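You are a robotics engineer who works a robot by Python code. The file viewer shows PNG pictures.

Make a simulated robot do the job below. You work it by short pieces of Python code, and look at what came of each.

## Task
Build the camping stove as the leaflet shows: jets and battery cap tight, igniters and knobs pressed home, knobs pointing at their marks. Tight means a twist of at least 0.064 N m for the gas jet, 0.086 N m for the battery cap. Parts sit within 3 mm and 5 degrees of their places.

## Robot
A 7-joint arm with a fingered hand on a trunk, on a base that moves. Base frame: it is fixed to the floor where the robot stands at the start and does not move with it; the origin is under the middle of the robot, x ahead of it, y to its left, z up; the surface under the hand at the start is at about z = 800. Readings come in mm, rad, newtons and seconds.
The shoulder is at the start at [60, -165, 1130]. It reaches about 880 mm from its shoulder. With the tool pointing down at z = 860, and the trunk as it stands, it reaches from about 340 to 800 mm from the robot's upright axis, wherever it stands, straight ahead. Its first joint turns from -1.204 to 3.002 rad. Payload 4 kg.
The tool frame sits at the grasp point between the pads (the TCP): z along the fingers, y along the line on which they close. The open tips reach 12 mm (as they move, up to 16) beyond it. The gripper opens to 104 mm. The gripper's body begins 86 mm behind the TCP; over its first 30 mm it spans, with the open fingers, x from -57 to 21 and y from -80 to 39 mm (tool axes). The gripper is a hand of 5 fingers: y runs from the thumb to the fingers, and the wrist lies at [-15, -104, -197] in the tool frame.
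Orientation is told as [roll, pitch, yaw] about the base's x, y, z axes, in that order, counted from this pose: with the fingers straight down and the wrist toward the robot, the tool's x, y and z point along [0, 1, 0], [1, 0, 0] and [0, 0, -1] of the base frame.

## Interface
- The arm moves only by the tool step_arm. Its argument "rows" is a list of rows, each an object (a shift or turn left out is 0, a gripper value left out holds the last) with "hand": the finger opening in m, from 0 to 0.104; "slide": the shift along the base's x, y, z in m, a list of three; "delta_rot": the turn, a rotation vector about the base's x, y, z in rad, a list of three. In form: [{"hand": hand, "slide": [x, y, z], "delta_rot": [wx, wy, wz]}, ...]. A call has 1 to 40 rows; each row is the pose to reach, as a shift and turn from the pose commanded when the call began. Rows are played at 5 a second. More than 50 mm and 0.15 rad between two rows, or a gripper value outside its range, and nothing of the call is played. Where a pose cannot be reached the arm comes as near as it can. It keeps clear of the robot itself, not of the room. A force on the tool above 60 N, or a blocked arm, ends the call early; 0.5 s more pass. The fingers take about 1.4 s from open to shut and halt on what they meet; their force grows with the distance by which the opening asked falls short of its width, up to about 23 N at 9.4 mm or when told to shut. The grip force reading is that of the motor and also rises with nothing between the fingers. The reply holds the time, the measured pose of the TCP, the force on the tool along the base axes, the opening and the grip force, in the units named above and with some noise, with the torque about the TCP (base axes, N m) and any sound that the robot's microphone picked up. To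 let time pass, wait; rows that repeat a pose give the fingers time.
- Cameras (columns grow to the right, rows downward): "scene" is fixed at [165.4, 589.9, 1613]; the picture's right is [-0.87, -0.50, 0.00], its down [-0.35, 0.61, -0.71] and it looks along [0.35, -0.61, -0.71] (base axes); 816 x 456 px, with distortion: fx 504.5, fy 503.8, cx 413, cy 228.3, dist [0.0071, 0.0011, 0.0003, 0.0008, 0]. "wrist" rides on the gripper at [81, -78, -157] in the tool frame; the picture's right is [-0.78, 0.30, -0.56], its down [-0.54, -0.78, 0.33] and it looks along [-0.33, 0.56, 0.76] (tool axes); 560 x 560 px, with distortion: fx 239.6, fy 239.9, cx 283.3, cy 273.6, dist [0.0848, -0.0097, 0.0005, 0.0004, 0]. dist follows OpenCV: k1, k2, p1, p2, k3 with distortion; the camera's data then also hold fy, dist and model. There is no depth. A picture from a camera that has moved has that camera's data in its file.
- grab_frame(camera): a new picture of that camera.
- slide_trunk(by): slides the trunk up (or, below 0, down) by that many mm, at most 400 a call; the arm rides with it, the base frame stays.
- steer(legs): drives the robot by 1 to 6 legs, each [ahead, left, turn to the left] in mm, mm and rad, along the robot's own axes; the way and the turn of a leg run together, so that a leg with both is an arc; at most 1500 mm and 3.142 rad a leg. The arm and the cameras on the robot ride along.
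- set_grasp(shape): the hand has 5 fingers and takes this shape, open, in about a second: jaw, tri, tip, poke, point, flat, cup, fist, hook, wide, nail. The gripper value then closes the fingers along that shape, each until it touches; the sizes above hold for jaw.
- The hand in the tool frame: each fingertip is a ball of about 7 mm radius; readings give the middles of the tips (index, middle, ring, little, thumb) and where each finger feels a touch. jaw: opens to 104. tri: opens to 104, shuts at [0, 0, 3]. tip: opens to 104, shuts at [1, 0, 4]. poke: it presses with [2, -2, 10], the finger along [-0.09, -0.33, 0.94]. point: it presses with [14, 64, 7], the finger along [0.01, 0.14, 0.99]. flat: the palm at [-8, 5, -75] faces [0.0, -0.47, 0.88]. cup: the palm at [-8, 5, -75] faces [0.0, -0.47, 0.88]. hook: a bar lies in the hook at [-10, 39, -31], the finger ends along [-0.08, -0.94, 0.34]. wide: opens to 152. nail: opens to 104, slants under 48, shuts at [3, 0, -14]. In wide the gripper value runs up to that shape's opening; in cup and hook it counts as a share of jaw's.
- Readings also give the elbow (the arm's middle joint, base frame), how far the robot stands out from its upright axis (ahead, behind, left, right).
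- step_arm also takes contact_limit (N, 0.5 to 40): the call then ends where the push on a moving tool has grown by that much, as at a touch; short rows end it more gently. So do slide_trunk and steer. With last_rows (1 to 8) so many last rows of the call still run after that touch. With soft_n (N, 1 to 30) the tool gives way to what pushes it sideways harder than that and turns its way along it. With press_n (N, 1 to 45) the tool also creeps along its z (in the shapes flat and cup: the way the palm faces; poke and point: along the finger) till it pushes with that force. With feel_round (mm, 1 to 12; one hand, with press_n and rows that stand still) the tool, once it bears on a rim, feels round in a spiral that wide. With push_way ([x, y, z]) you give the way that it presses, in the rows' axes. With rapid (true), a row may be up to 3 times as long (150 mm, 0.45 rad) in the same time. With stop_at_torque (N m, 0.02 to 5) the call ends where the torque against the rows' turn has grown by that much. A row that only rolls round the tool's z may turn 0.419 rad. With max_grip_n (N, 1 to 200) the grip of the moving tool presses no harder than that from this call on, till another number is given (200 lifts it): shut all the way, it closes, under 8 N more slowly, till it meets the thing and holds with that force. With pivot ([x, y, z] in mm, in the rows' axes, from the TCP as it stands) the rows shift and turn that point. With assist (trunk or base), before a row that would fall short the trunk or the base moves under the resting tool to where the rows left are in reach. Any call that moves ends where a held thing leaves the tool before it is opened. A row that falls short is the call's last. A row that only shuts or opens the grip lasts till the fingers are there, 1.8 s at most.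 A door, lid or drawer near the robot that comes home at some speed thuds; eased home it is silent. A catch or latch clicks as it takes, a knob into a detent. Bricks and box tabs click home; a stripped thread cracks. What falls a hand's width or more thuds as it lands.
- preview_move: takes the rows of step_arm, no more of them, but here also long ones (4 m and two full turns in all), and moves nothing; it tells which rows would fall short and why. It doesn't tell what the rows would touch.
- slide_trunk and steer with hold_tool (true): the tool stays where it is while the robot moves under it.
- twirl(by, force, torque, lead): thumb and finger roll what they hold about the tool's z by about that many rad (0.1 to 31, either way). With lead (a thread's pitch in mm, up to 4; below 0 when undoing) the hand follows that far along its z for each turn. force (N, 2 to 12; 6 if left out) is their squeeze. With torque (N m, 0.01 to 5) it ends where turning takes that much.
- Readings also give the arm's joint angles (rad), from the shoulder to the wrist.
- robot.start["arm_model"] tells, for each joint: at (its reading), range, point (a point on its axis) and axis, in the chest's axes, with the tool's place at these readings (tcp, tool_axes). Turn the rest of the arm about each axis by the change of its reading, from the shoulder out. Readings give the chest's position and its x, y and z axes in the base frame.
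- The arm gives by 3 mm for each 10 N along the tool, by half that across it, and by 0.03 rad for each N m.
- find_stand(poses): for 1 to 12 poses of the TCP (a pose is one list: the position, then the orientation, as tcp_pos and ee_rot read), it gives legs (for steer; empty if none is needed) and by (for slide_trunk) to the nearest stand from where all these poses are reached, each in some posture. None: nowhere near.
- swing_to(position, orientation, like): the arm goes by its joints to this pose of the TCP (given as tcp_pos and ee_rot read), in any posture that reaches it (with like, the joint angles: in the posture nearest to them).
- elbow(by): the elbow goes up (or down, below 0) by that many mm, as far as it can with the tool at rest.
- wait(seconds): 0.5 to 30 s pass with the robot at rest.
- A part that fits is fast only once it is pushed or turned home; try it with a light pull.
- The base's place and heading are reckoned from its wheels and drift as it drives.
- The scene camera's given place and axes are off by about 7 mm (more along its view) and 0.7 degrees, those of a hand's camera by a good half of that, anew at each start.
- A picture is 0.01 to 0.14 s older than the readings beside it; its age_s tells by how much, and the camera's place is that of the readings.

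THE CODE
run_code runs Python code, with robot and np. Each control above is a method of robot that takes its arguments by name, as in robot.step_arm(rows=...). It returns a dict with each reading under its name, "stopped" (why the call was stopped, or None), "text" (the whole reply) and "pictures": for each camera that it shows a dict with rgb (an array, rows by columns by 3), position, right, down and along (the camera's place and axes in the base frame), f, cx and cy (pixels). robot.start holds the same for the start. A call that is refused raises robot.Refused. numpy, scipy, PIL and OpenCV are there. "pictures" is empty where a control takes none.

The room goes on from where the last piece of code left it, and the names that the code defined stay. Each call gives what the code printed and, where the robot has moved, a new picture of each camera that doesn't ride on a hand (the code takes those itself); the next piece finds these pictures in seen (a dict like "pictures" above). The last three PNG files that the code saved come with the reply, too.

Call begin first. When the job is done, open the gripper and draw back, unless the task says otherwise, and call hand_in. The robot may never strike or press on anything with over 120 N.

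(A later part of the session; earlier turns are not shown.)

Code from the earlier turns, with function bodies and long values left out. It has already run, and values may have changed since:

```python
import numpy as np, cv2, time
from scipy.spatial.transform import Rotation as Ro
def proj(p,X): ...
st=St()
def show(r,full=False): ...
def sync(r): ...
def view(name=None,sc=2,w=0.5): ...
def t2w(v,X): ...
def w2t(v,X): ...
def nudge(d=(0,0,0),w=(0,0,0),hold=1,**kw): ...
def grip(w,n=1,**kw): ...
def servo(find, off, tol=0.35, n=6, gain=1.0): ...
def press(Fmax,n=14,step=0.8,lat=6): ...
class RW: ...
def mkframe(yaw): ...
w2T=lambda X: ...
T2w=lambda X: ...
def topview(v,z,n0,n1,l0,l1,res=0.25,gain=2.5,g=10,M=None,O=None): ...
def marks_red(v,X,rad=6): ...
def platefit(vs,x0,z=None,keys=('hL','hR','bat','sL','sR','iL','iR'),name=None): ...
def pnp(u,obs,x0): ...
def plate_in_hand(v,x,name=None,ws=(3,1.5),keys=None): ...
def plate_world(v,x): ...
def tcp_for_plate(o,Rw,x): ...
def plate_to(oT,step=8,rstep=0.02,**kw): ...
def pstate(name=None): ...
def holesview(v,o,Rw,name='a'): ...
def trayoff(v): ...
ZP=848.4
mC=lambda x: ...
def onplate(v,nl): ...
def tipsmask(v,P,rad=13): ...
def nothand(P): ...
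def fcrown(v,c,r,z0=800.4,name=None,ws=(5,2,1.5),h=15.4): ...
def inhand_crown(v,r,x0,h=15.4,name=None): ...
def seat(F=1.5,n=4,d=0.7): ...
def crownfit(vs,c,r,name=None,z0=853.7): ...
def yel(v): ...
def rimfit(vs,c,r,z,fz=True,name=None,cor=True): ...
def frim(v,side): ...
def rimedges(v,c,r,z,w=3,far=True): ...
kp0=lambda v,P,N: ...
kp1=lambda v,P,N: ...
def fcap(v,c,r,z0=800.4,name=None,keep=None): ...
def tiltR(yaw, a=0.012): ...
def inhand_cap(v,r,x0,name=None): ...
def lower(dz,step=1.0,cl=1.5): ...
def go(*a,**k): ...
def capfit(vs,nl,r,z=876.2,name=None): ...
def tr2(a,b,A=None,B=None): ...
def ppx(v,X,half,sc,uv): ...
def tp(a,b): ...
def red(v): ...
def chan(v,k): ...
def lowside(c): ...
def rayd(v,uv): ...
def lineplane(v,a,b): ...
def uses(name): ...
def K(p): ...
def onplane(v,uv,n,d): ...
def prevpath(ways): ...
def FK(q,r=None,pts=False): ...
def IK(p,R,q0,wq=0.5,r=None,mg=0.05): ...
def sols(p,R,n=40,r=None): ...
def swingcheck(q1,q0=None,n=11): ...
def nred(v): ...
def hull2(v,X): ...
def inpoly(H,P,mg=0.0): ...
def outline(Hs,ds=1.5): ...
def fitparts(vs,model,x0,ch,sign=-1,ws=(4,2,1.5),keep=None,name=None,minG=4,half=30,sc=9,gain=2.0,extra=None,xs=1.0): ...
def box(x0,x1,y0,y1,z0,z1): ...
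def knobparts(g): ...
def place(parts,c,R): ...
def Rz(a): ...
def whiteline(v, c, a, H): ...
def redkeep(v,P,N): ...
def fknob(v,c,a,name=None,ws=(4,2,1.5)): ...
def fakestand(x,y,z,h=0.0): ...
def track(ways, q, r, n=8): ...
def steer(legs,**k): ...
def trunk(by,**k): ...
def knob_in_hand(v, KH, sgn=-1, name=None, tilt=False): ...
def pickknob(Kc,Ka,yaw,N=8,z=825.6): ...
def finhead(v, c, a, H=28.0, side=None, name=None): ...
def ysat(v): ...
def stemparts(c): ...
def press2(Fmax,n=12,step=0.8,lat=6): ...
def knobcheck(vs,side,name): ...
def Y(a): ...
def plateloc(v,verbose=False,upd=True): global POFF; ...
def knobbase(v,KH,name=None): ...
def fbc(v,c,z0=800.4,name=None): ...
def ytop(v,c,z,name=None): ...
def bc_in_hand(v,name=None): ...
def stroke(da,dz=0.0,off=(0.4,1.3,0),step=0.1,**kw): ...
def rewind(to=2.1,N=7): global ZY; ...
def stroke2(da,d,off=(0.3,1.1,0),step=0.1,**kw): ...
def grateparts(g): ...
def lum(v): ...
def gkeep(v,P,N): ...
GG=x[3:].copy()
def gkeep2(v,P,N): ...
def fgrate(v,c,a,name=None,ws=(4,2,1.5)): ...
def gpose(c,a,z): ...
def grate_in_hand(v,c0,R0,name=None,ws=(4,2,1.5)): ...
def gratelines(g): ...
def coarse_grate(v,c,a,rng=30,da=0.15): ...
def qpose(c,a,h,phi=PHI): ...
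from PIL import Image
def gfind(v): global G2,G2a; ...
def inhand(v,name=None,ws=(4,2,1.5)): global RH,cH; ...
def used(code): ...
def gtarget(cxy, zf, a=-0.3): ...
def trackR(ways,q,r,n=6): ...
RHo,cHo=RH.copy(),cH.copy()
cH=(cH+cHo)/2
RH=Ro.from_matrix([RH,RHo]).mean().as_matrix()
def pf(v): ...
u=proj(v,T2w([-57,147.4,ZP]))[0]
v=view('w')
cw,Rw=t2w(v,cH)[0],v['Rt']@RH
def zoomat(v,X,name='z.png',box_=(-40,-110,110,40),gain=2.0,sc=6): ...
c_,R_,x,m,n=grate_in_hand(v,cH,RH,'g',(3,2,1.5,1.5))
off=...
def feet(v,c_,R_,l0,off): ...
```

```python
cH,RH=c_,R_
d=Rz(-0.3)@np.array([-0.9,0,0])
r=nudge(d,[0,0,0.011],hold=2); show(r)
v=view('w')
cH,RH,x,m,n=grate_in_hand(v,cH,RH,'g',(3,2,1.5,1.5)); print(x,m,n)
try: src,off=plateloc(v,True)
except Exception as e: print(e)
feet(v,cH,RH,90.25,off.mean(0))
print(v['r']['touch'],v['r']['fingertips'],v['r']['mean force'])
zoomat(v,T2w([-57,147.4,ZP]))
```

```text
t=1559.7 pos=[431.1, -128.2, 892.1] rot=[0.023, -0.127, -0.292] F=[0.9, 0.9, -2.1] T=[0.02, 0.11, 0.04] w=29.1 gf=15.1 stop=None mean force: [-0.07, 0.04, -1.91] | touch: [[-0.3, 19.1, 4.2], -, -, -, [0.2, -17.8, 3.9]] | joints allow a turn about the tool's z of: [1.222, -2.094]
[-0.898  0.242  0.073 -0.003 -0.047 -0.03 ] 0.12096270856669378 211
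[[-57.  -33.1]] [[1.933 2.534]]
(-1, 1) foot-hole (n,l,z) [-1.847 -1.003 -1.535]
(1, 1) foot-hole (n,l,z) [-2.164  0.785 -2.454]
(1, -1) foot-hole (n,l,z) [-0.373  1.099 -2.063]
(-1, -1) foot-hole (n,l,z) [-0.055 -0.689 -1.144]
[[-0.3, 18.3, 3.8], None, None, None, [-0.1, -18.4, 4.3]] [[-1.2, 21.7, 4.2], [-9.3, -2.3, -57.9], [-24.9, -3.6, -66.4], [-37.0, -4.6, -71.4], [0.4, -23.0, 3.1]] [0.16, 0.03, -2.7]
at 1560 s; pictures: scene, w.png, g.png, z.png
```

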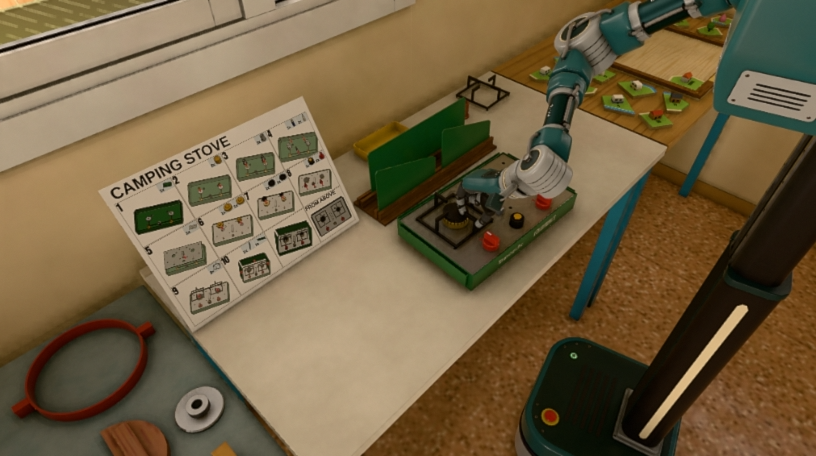

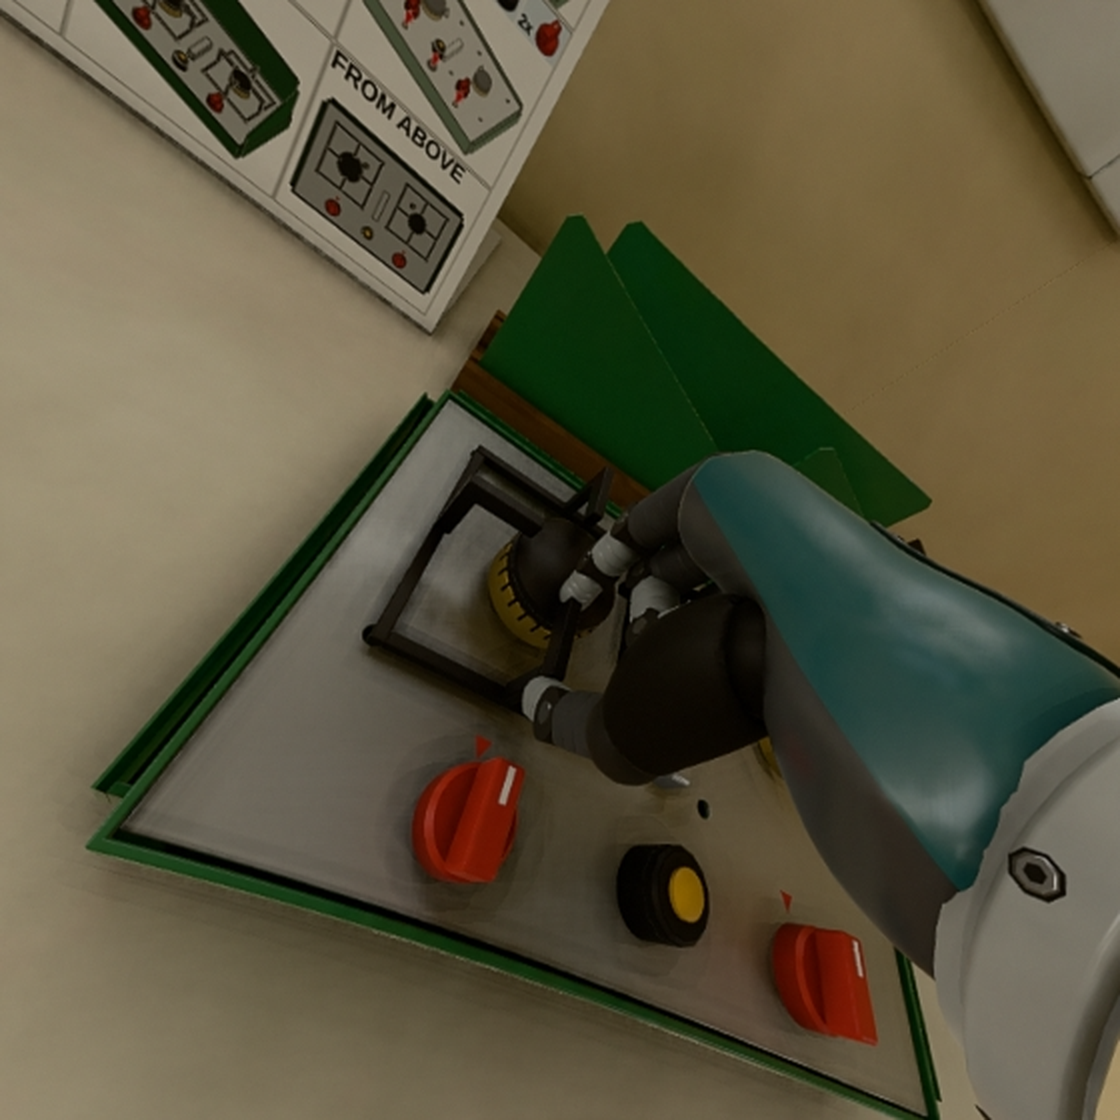

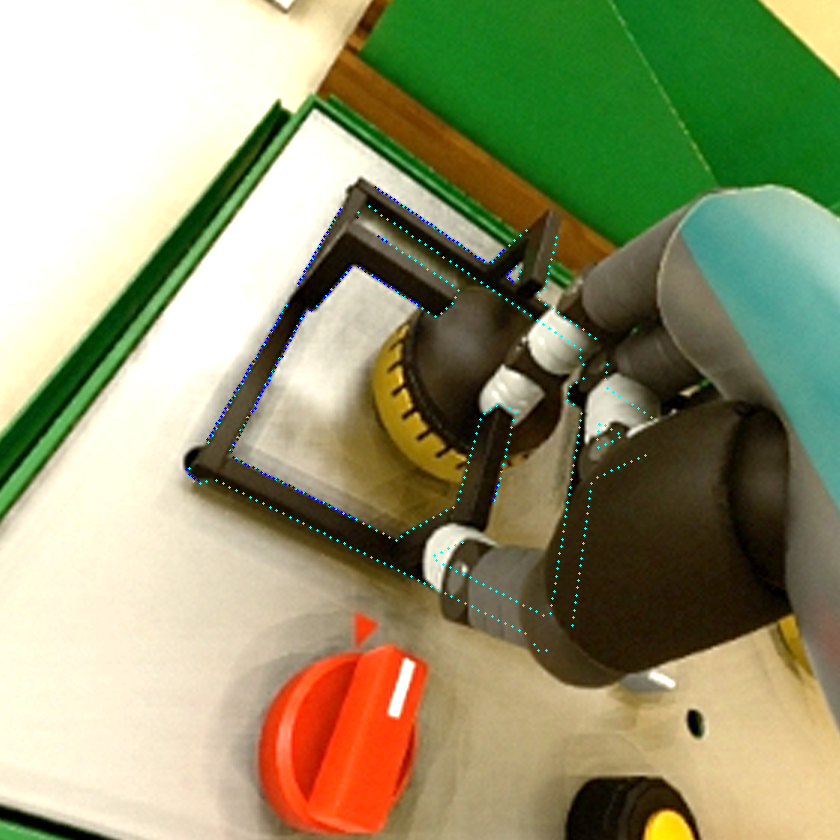

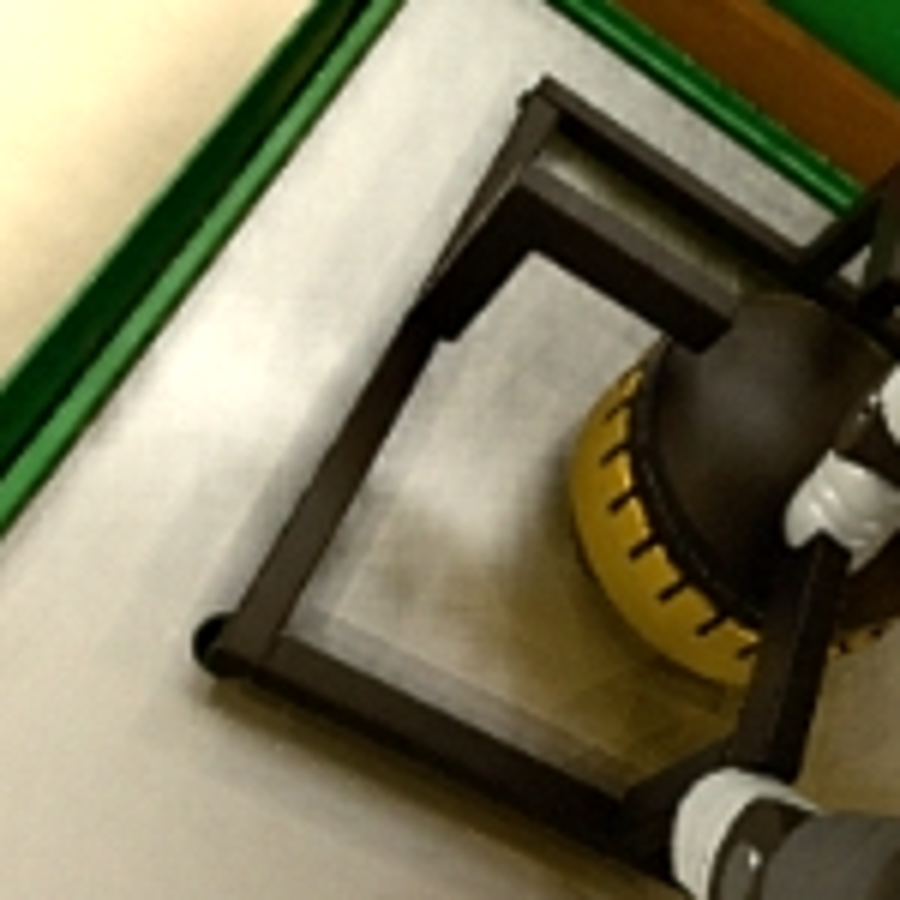

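```python
r=nudge([0.3,-0.1,-2.0],hold=2,contact_limit=1.8); show(r)
v=view()
cH,RH,x,m,n=grate_in_hand(v,cH,RH,None,(3,2,1.5,1.5)); print(x,m,n)
feet(v,cH,RH,90.25,off.mean(0)); print(v['r']['mean force'])
grip(39,3)
v=view('w')
c_,R_,x,m,n=grate_in_hand(v,cH+[0,0,2],RH,'g',(4,3,2,1.5,1.5)); print(x,m,n)
feet(v,c_,R_,90.25,off.mean(0)); print(v['r']['mean force'],v['r'].get('touch'))
```

```text
t=1561.0 pos=[431.9, -126.1, 890.9] rot=[0.023, -0.13, -0.293] F=[0.4, -0.1, -1.7] T=[0.07, 0.06, -0.02] w=29.8 gf=15.6 stop=None mean force: [0.02, -0.16, -1.71] | touch: [[-0.1, 17.4, 4.2], -, -, -, [0.1, -18.6, 3.8]] | joints allow a turn about the tool's z of: [1.222, -2.094]
[0.328 0.028 0.159 0.001 0.007 0.002] 0.1945809245540957 274
(-1, 1) foot-hole (n,l,z) [-1.791  0.483 -2.813]
(1, 1) foot-hole (n,l,z) [-2.107  2.12  -3.819]
(1, -1) foot-hole (n,l,z) [-0.474  2.433 -4.285]
(-1, -1) foot-hole (n,l,z) [-0.158  0.796 -3.28 ]
[0.22, 0.14, -1.72]
t=1563.4 pos=[431.5, -126.2, 890.6] rot=[0.024, -0.131, -0.291] F=[-0.3, 0.1, 0.5] T=[-0.03, 0.0, 0.01] w=37.4 gf=0.0 stop=None mean force: [-0.09, -0.21, -0.45] | joints allow a turn about the tool's z of: [1.222, -2.094]
[ 0.281 -0.005 -2.332  0.005  0.001  0.   ] 0.114001151794354 268
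(-1, 1) foot-hole (n,l,z) [-2.274  0.193 -2.969]
(1, 1) foot-hole (n,l,z) [-2.597  2.018 -4.317]
(1, -1) foot-hole (n,l,z) [-0.78   2.335 -5.006]
(-1, -1) foot-hole (n,l,z) [-0.458  0.51  -3.657]
[0.39, -0.23, 0.05] None
at 1564 s; pictures: scene, w.png, g.png
```

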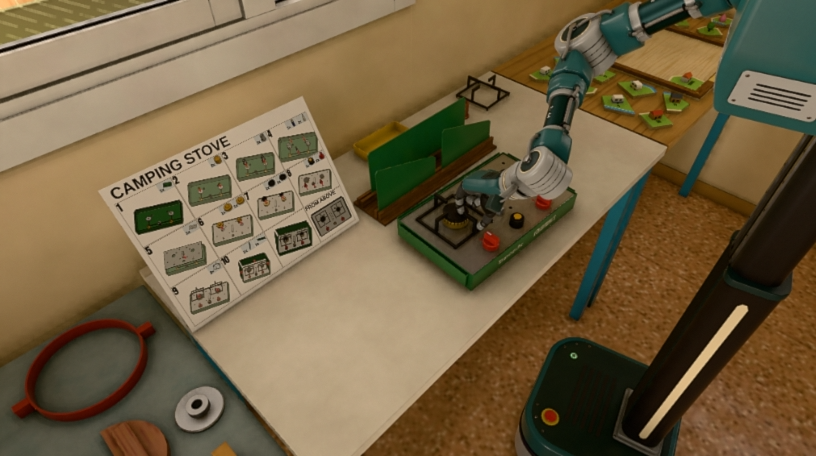

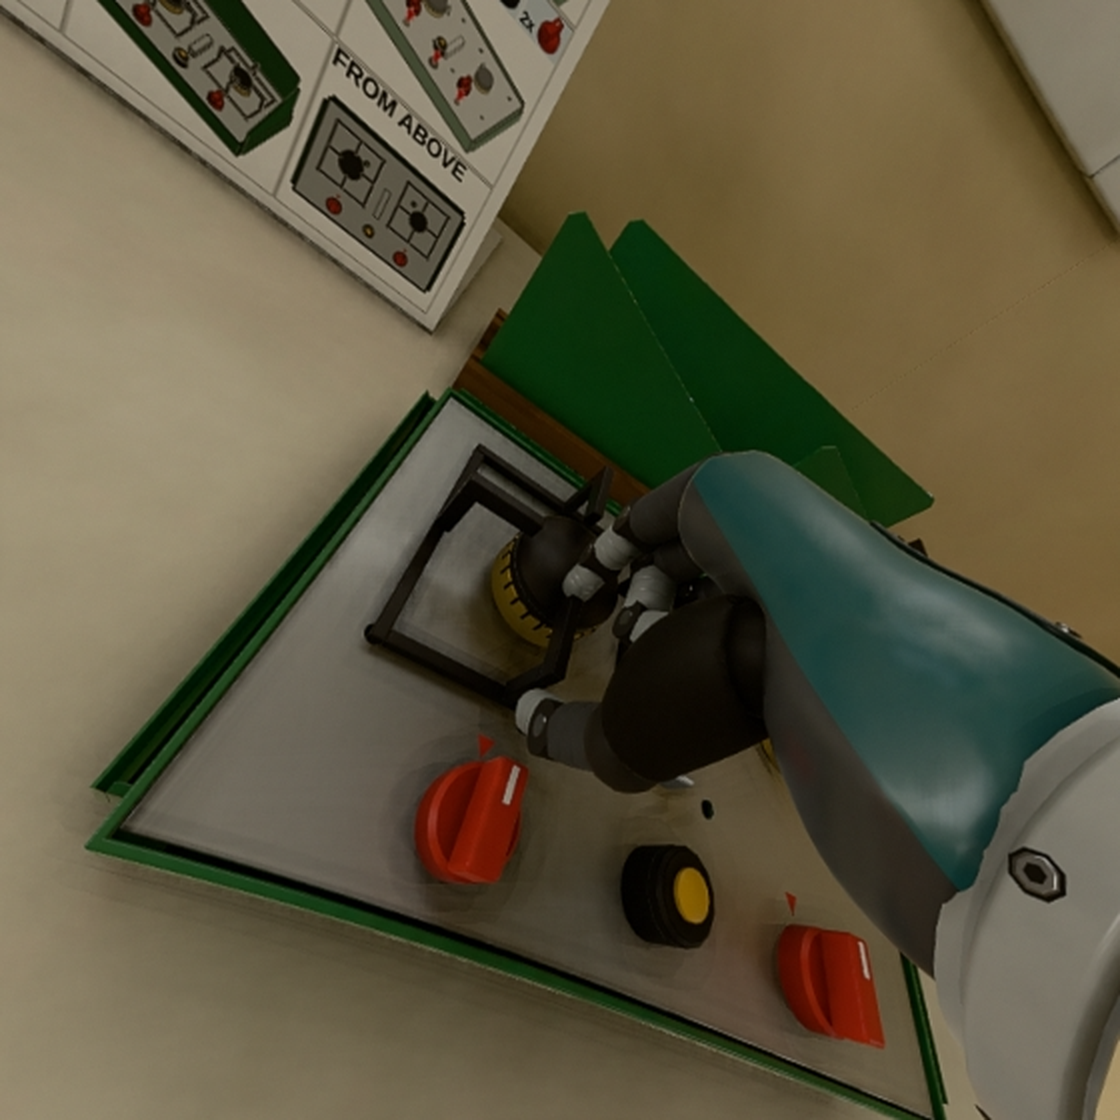

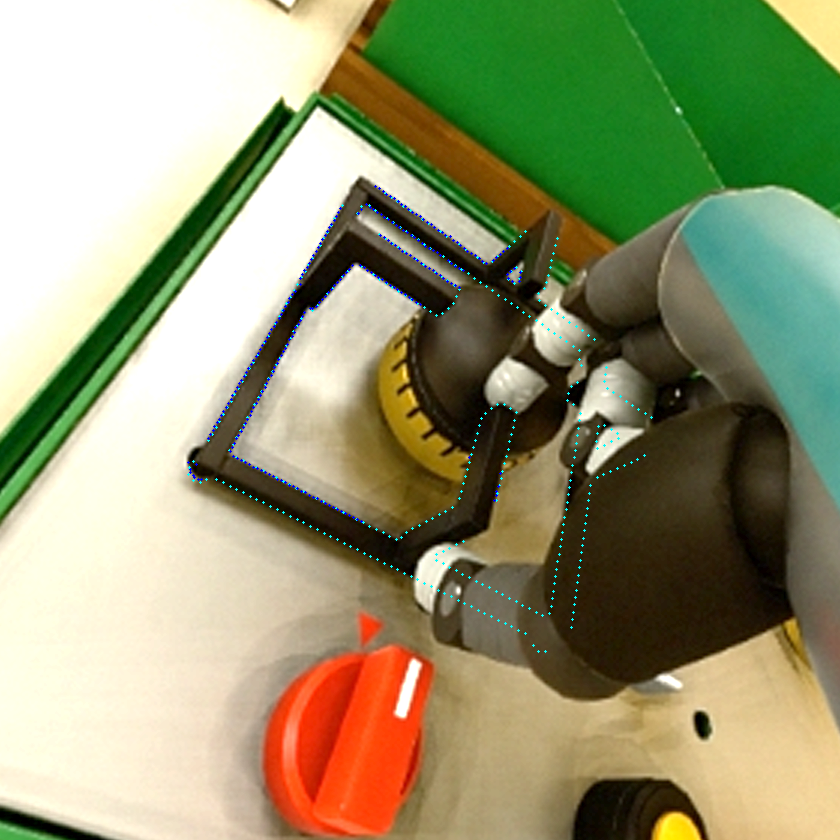

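```python
sync(st.last)
r=go(st.p+[0,0,4],step=2,contact_limit=3)
grip(46,1)
r=go(st.p+[0,0,26],step=4,contact_limit=3)
va=view('w')
def grate_world(vs,c,R,name=None,ws=(4,2,1.5)):
    def pose(x): return c+x[:3],Ro.from_rotvec(x[3:]).as_matrix()@R
    x,m,n_=fitparts(vs,lambda x:place(grateparts(GG),*pose(x)),np.zeros(6),lum,sign=1,ws=ws,keep=gkeep2,name=name,half=110,sc=4,gain=2.5,xs=[1,1,1,.02,.02,.02])
    return pose(x)+(m,n_)
cL,RL,m,n=grate_world([va],t2w(v,c_)[0],v['Rt']@R_,'g'); print(cL,Ro.from_matrix(RL).as_euler('ZYX'),m,n)
src,off=plateloc(va,True)
feet(va,w2t(va,cL),va['Rt'].T@RL,90.25,off.mean(0))
zoomat(va,T2w([-57,147.4,ZP]),box_=(-25,-45,65,45),sc=10,gain=2.6)
```

```text
t=1564.7 pos=[430.9, -127.1, 894.0] rot=[0.023, -0.134, -0.293] F=[0.9, 0.3, -0.2] T=[-0.02, 0.02, 0.02] w=37.4 gf=0.1 stop=None joints allow a turn about the tool's z of: [1.222, -2.094]
t=1565.4 pos=[431.0, -127.0, 893.9] rot=[0.023, -0.133, -0.292] F=[0.3, -1.1, 0.1] T=[-0.01, -0.03, -0.03] w=42.6 gf=0.0 stop=None mean force: [0.1, 0.3, 0.12] | joints allow a turn about the tool's z of: [1.222, -2.094]
t=1567.2 pos=[431.8, -127.6, 920.2] rot=[0.023, -0.134, -0.292] F=[0.2, 0.3, 0.1] T=[-0.01, 0.03, -0.01] w=42.6 gf=0.1 stop=None joints allow a turn about the tool's z of: [1.222, -2.094]
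[ 472.172 -138.284  843.797] [-0.283  0.009  0.01 ] 0.12216229866639705 292
[[ -57.  -147.4]
 [ -57.   -33.1]] [[1.258 2.657]
 [1.402 2.758]]
(-1, 1) foot-hole (n,l,z) [-1.319 -0.424 -3.529]
(1, 1) foot-hole (n,l,z) [-1.641  1.534 -4.532]
(1, -1) foot-hole (n,l,z) [ 0.308  1.857 -5.676]
(-1, -1) foot-hole (n,l,z) [ 0.629 -0.102 -4.673]
at 1568 s; pictures: scene, w.png, g.png, z.png
```

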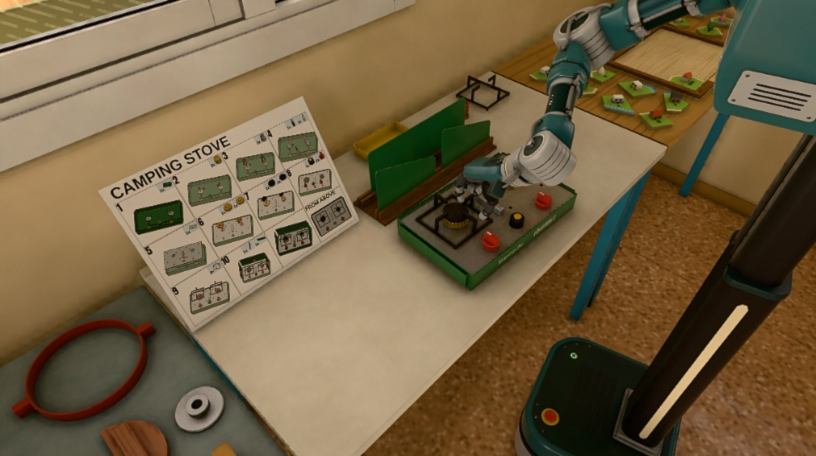

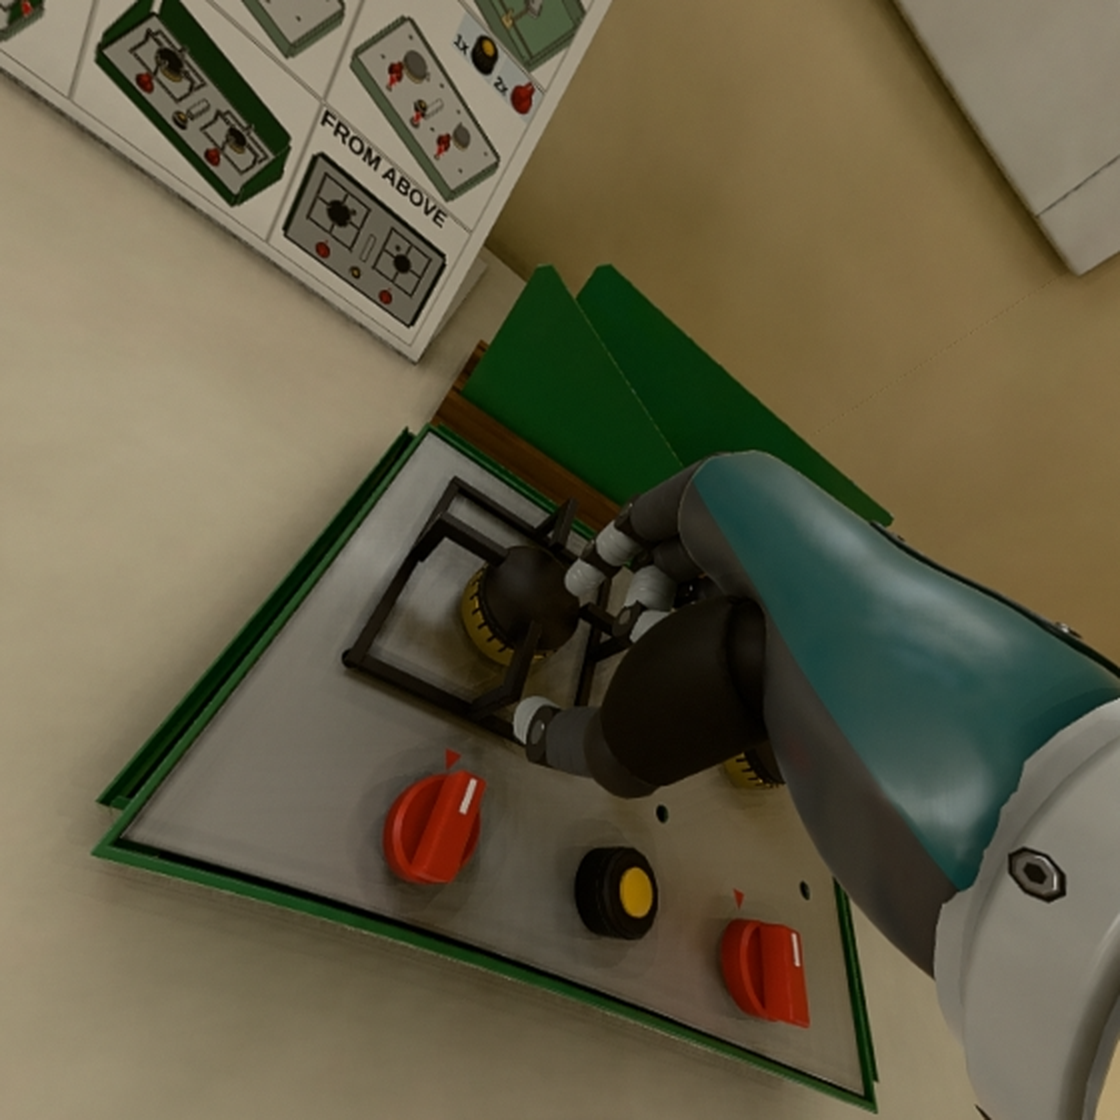

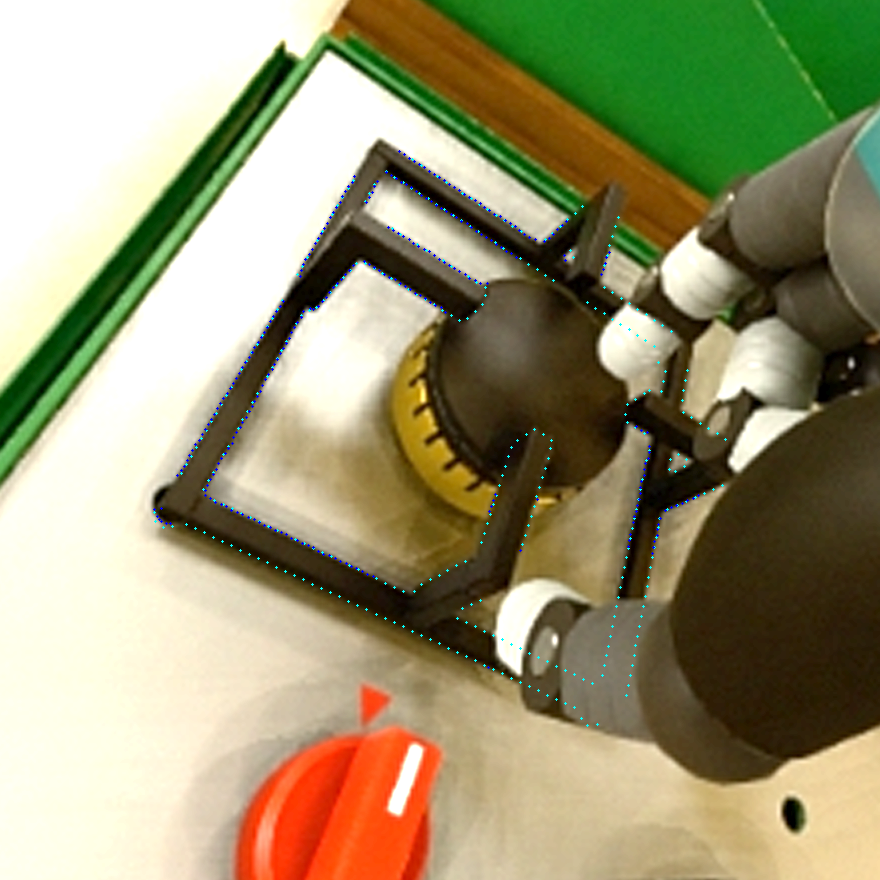

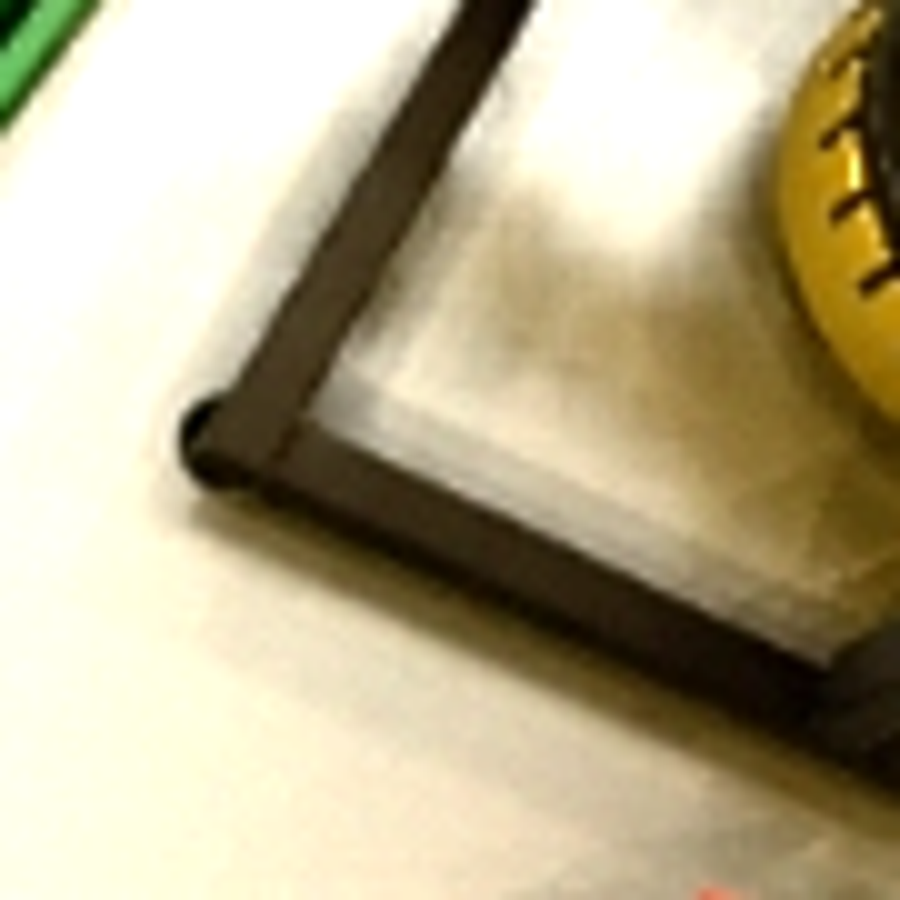

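```python
go(st.p+[0,0,25],Y(-0.3),step=8)
go(T2w([-20,20,945]),Y(-0.3),step=15)
vb=view('wb')
go(T2w([40,60,945]),Y(0.5),step=15)
vc=view('wc')
for vs in ([vb],[vc],[va,vb,vc]):
    cL2,RL2,m,n=grate_world(vs,cL,RL,'g'); print(cL2,Ro.from_matrix(RL2).as_euler('ZYX'),m,n)
    feet(va,w2t(va,cL2),va['Rt'].T@RL2,90.25,off.mean(0))
for v_ in(vb,vc): print(np.c_[plateloc(v_)])
```

```text
t=1568.9 pos=[431.9, -128.7, 945.9] rot=[-0.003, -0.003, -0.296] F=[-0.3, -0.2, -0.3] T=[0.0, -0.01, 0.03] w=42.7 gf=0.0 stop=None joints allow a turn about the tool's z of: [1.222, -1.745]
t=1570.6 pos=[430.4, -204.4, 946.1] rot=[-0.003, -0.005, -0.296] F=[0.0, 0.1, -0.4] T=[-0.02, 0.0, 0.03] w=42.7 gf=0.0 stop=None joints allow a turn about the tool's z of: [1.222, -1.745]
t=1572.9 pos=[500.0, -183.5, 945.2] rot=[-0.003, 0.001, 0.499] F=[0.1, 0.0, 0.4] T=[0.01, 0.0, 0.0] w=42.7 gf=0.0 stop=None joints allow a turn about the tool's z of: [2.269, -0.698]
[ 472.443 -138.475  843.304] [-0.285  0.005 -0.   ] 0.10988429401525579 417
(-1, 1) foot-hole (n,l,z) [-0.889 -0.397 -4.832]
(1, 1) foot-hole (n,l,z) [-1.203  1.313 -5.376]
(1, -1) foot-hole (n,l,z) [ 0.507  1.625 -5.36 ]
(-1, -1) foot-hole (n,l,z) [ 0.821 -0.085 -4.815]
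[ 473.473 -138.443  843.033] [-0.286  0.002  0.   ] 0.11119338520145305 438
(-1, 1) foot-hole (n,l,z) [ 0.128 -0.019 -5.236]
(1, 1) foot-hole (n,l,z) [-0.184  1.606 -5.486]
(1, -1) foot-hole (n,l,z) [ 1.441  1.917 -5.499]
(-1, -1) foot-hole (n,l,z) [ 1.753  0.292 -5.249]
[ 472.587 -138.489  843.594] [-0.283  0.006 -0.001] 0.28598767067395015 1168
(-1, 1) foot-hole (n,l,z) [-0.853 -0.478 -4.543]
(1, 1) foot-hole (n,l,z) [-1.171  1.446 -5.195]
(1, -1) foot-hole (n,l,z) [ 0.754  1.762 -5.069]
(-1, -1) foot-hole (n,l,z) [ 1.072 -0.161 -4.417]
[[ -57.    -147.4      1.461    3.332]
 [ -57.     -33.1      1.332    3.033]]
[[-57.    -33.1     2.182   2.94 ]
 [ 57.3   -33.1     2.226   3.022]]
at 1573 s; pictures: scene, wb.png, wc.png
```

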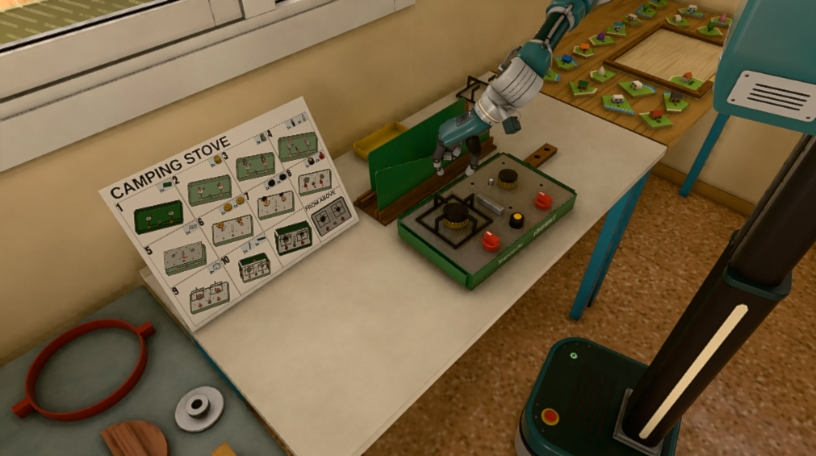

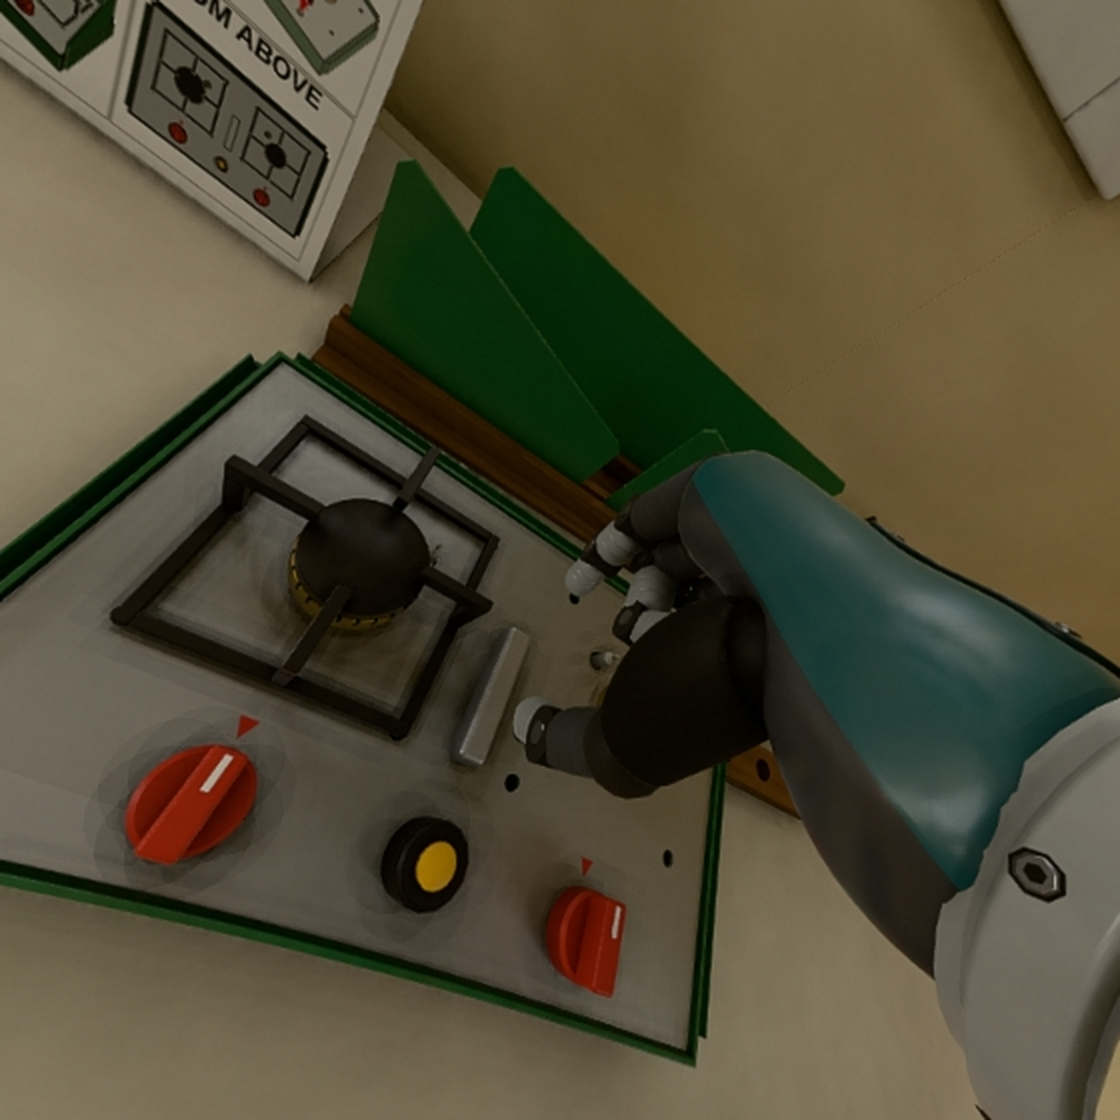

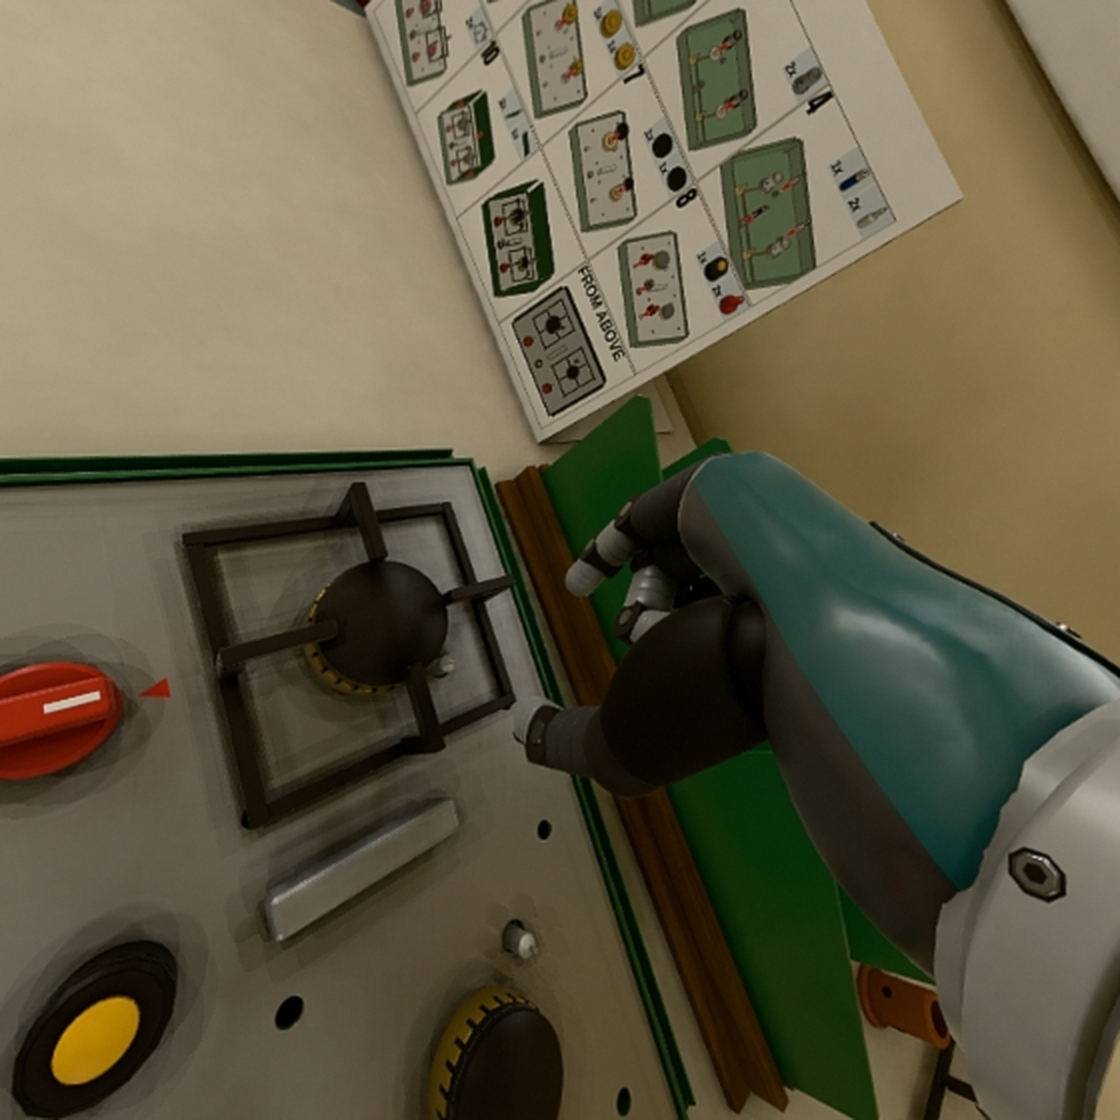

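```python
G2=np.array([662,-725,800.4]); G2a=-0.2
p,R=qpose(G2,G2a,46.1)
ways=[(T2w([20,40,985]),Y(-0.2)),(np.array([490,-480,985]),Y(-0.2)),(p+[-30,0,110],R),(p+[0,0,60],R),(p,R)]
t_=prevpath(ways)
assert 'every row' in t_
for p_,R_ in ways[:-1]: go(p_,R_,step=25,hand=48)
v=view('w'); print(v['r']['joint angles'],v['r']['chest position'])
```

```text
every row is in reach
t=1574.9 pos=[474.7, -196.2, 984.5] rot=[-0.003, -0.004, -0.204] F=[0.1, 0.0, -0.2] T=[-0.03, 0.01, -0.05] w=45.6 gf=0.1 stop=None joints allow a turn about the tool's z of: [1.396, -1.396]
t=1578.4 pos=[490.3, -482.0, 984.3] rot=[-0.005, 0.0, -0.201] F=[-0.8, -0.7, -0.8] T=[-0.01, 0.0, -0.01] w=45.6 gf=0.0 stop=None joints allow a turn about the tool's z of: [1.92, -0.698]
t=1581.2 pos=[590.9, -719.8, 956.3] rot=[-0.001, -0.099, -0.202] F=[1.4, 0.5, -0.2] T=[0.04, -0.05, 0.01] w=45.8 gf=0.0 stop=None joints allow a turn about the tool's z of: [2.269, 0.0]
t=1582.9 pos=[621.9, -718.7, 906.5] rot=[-0.003, -0.099, -0.202] F=[-0.6, 0.1, -0.4] T=[-0.03, -0.01, -0.01] w=45.8 gf=0.1 stop=None joints allow a turn about the tool's z of: [1.92, 0.0]
[1.187, 1.03, -1.902, 1.105, 0.848, -0.244, 1.026] [12.9, -258.6, 1370.2]
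at 1583 s; pictures: scene, w.png
```

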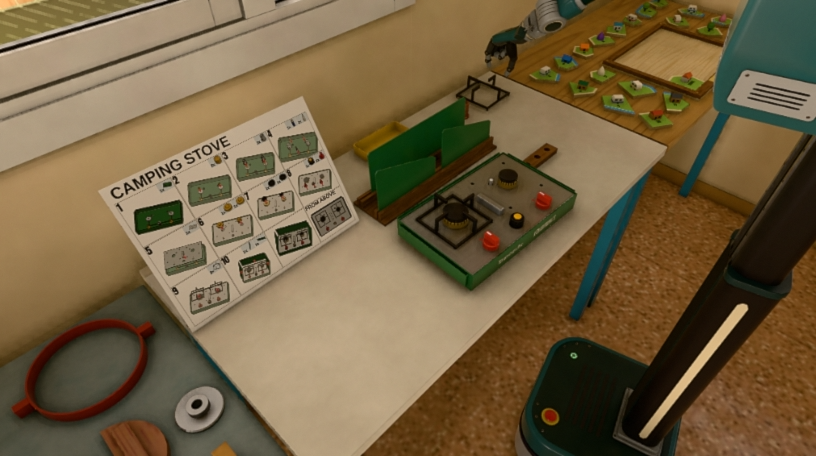

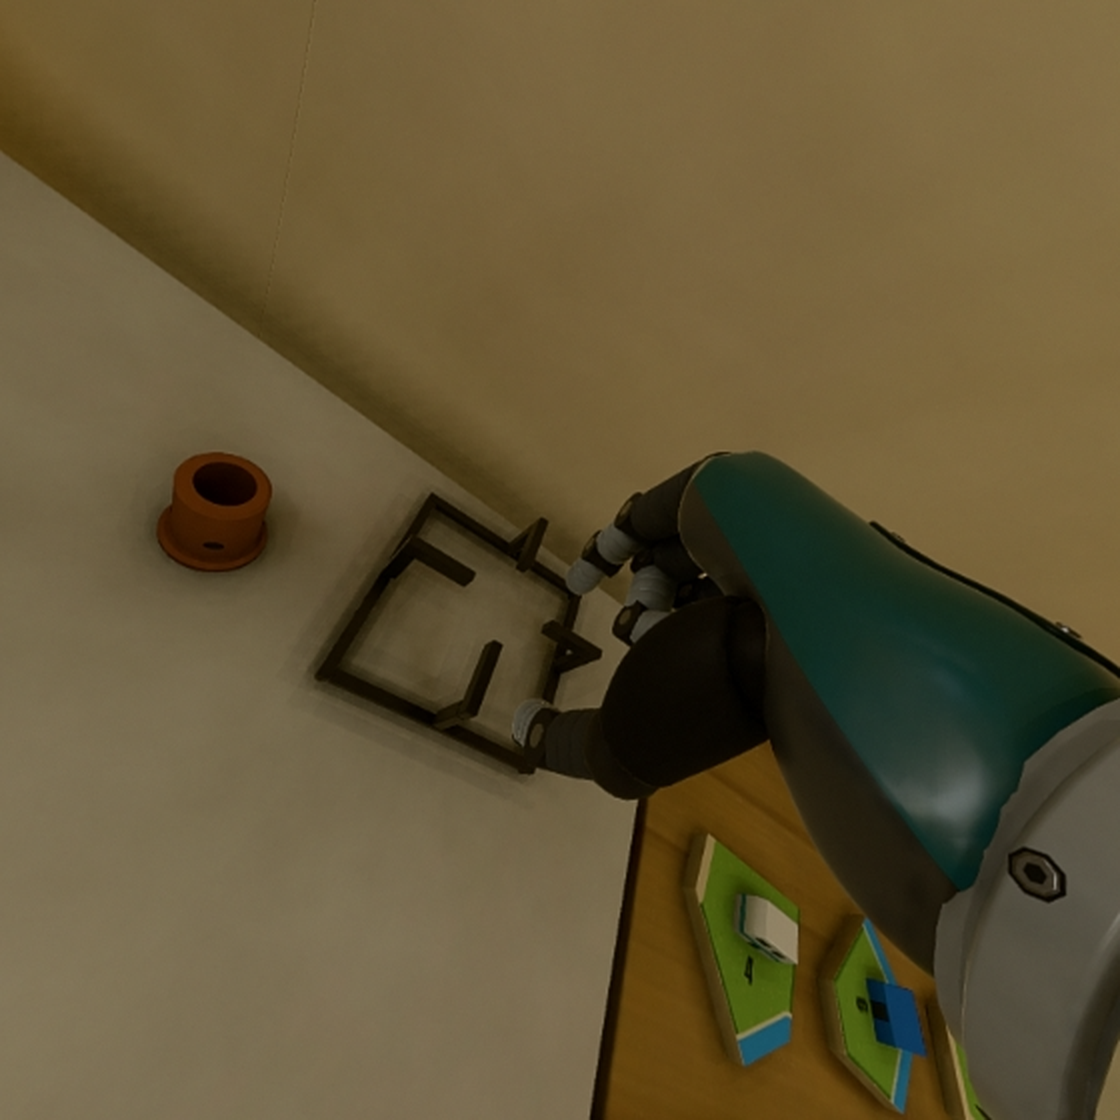

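```python
s_,c,a=coarse_grate(v,G2,G2a,rng=16); print(s_,c,a)
G2,G2a,m,n=fgrate(v,c,a,'g0'); print(G2,G2a,m,n)
assert m<0.25 and n>300
p,R=qpose(G2,G2a,46.1); print(p)
go(p+[0,0,14],R,step=4,contact_limit=2.5)
v,e=servo(gfind,[0.6,0,3.7],tol=0.5,n=3)
r=lower(st.p[2]-p[2],step=1.5,cl=2.5)
v,e=servo(gfind,[0.6,0,3.7],tol=0.35,n=5)
v=view('w')
cH=np.array(w2t(v,G2)).reshape(3); RH=v['Rt'].T@Rz(G2a)
cH,RH,x,m,n=grate_in_hand(v,cH,RH,'g'); print(x,m,n)
for q in ([-24.67,0,43.9],[-59.54,0,43.9]): print(cH+RH@np.array(q))
print(v['p'],v['r']['fingertips'])
```

```text
14.865616278920664 [ 660.  -723.   800.4] -0.2
[ 660.382 -722.969  800.4  ] -0.2012751557361181 0.1046231752564869 373
[ 618.67  -714.969  846.5  ]
t=1586.2 pos=[618.4, -716.5, 860.5] rot=[-0.001, -0.099, -0.202] F=[0.1, 0.2, -1.4] T=[-0.03, 0.02, 0.0] w=45.8 gf=0.1 stop=None joints allow a turn about the tool's z of: [1.571, 0.0]
  a -0.1975 0.20642652615936186 269
servo 0 [ 618.825 -715.814  800.4  ] err [0.451 0.743] z 860.8 rot [ 1.509 -1.999  1.094]
  a -0.1997 0.19147427551159968 258
servo 1 [ 618.594 -714.831  800.4  ] err [-1.545  0.507] z 860.1 rot [ 2.014 -1.296  0.89 ]
  a -0.1973 0.19703221664909387 244
servo 2 [ 618.609 -715.459  800.4  ] err [ 0.417 -0.308] z 860.6 rot [ 2.624 -1.832 -0.023]
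[618.7, -714.5, 844.9] [-0.1, -0.3, 0.3] None
  a -0.1987 0.14886880107988798 192
servo 0 [ 618.649 -714.863  800.4  ] err [-0.537 -0.822] z 845.4 rot [ 1.832 -1.865  0.048]
  a -0.1995 0.19840559114809664 222
servo 1 [ 618.884 -714.9    800.4  ] err [-0.067  0.481] z 845.5 rot [ 2.822 -0.822  0.377]
  a -0.1936 0.32302413244614714 228
servo 2 [ 620.326 -715.697  800.4  ] err [ 1.531 -1.279] z 846.8 rot [ 2.886 -0.539 -0.095]
  a -0.1977 0.1514936214148861 190
servo 3 [ 619.052 -715.598  800.4  ] err [-0.02   0.915] z 846.7 rot [ 3.498 -0.886 -0.161]
  a -0.2001 0.18156692522996032 201
servo 4 [ 619.351 -715.169  800.4  ] err [0.207 0.388] z 846.0 rot [ 3.756 -0.839  0.488]
[ 0.025 -0.151  0.144  0.006  0.003  0.001] 0.10659533489808204 208
[ 0.923 17.778  3.58 ]
[  0.906 -16.897  -0.096]
[ 618.667 -716.002  846.073] [[-0.1, 31.1, 5.4], [-7.8, -3.8, -47.0], [-26.0, -7.2, -55.0], [-36.0, -8.4, -61.8], [-1.0, -31.9, 3.1]]
at 1597 s; pictures: scene, g0.png, w.png, g.png
```

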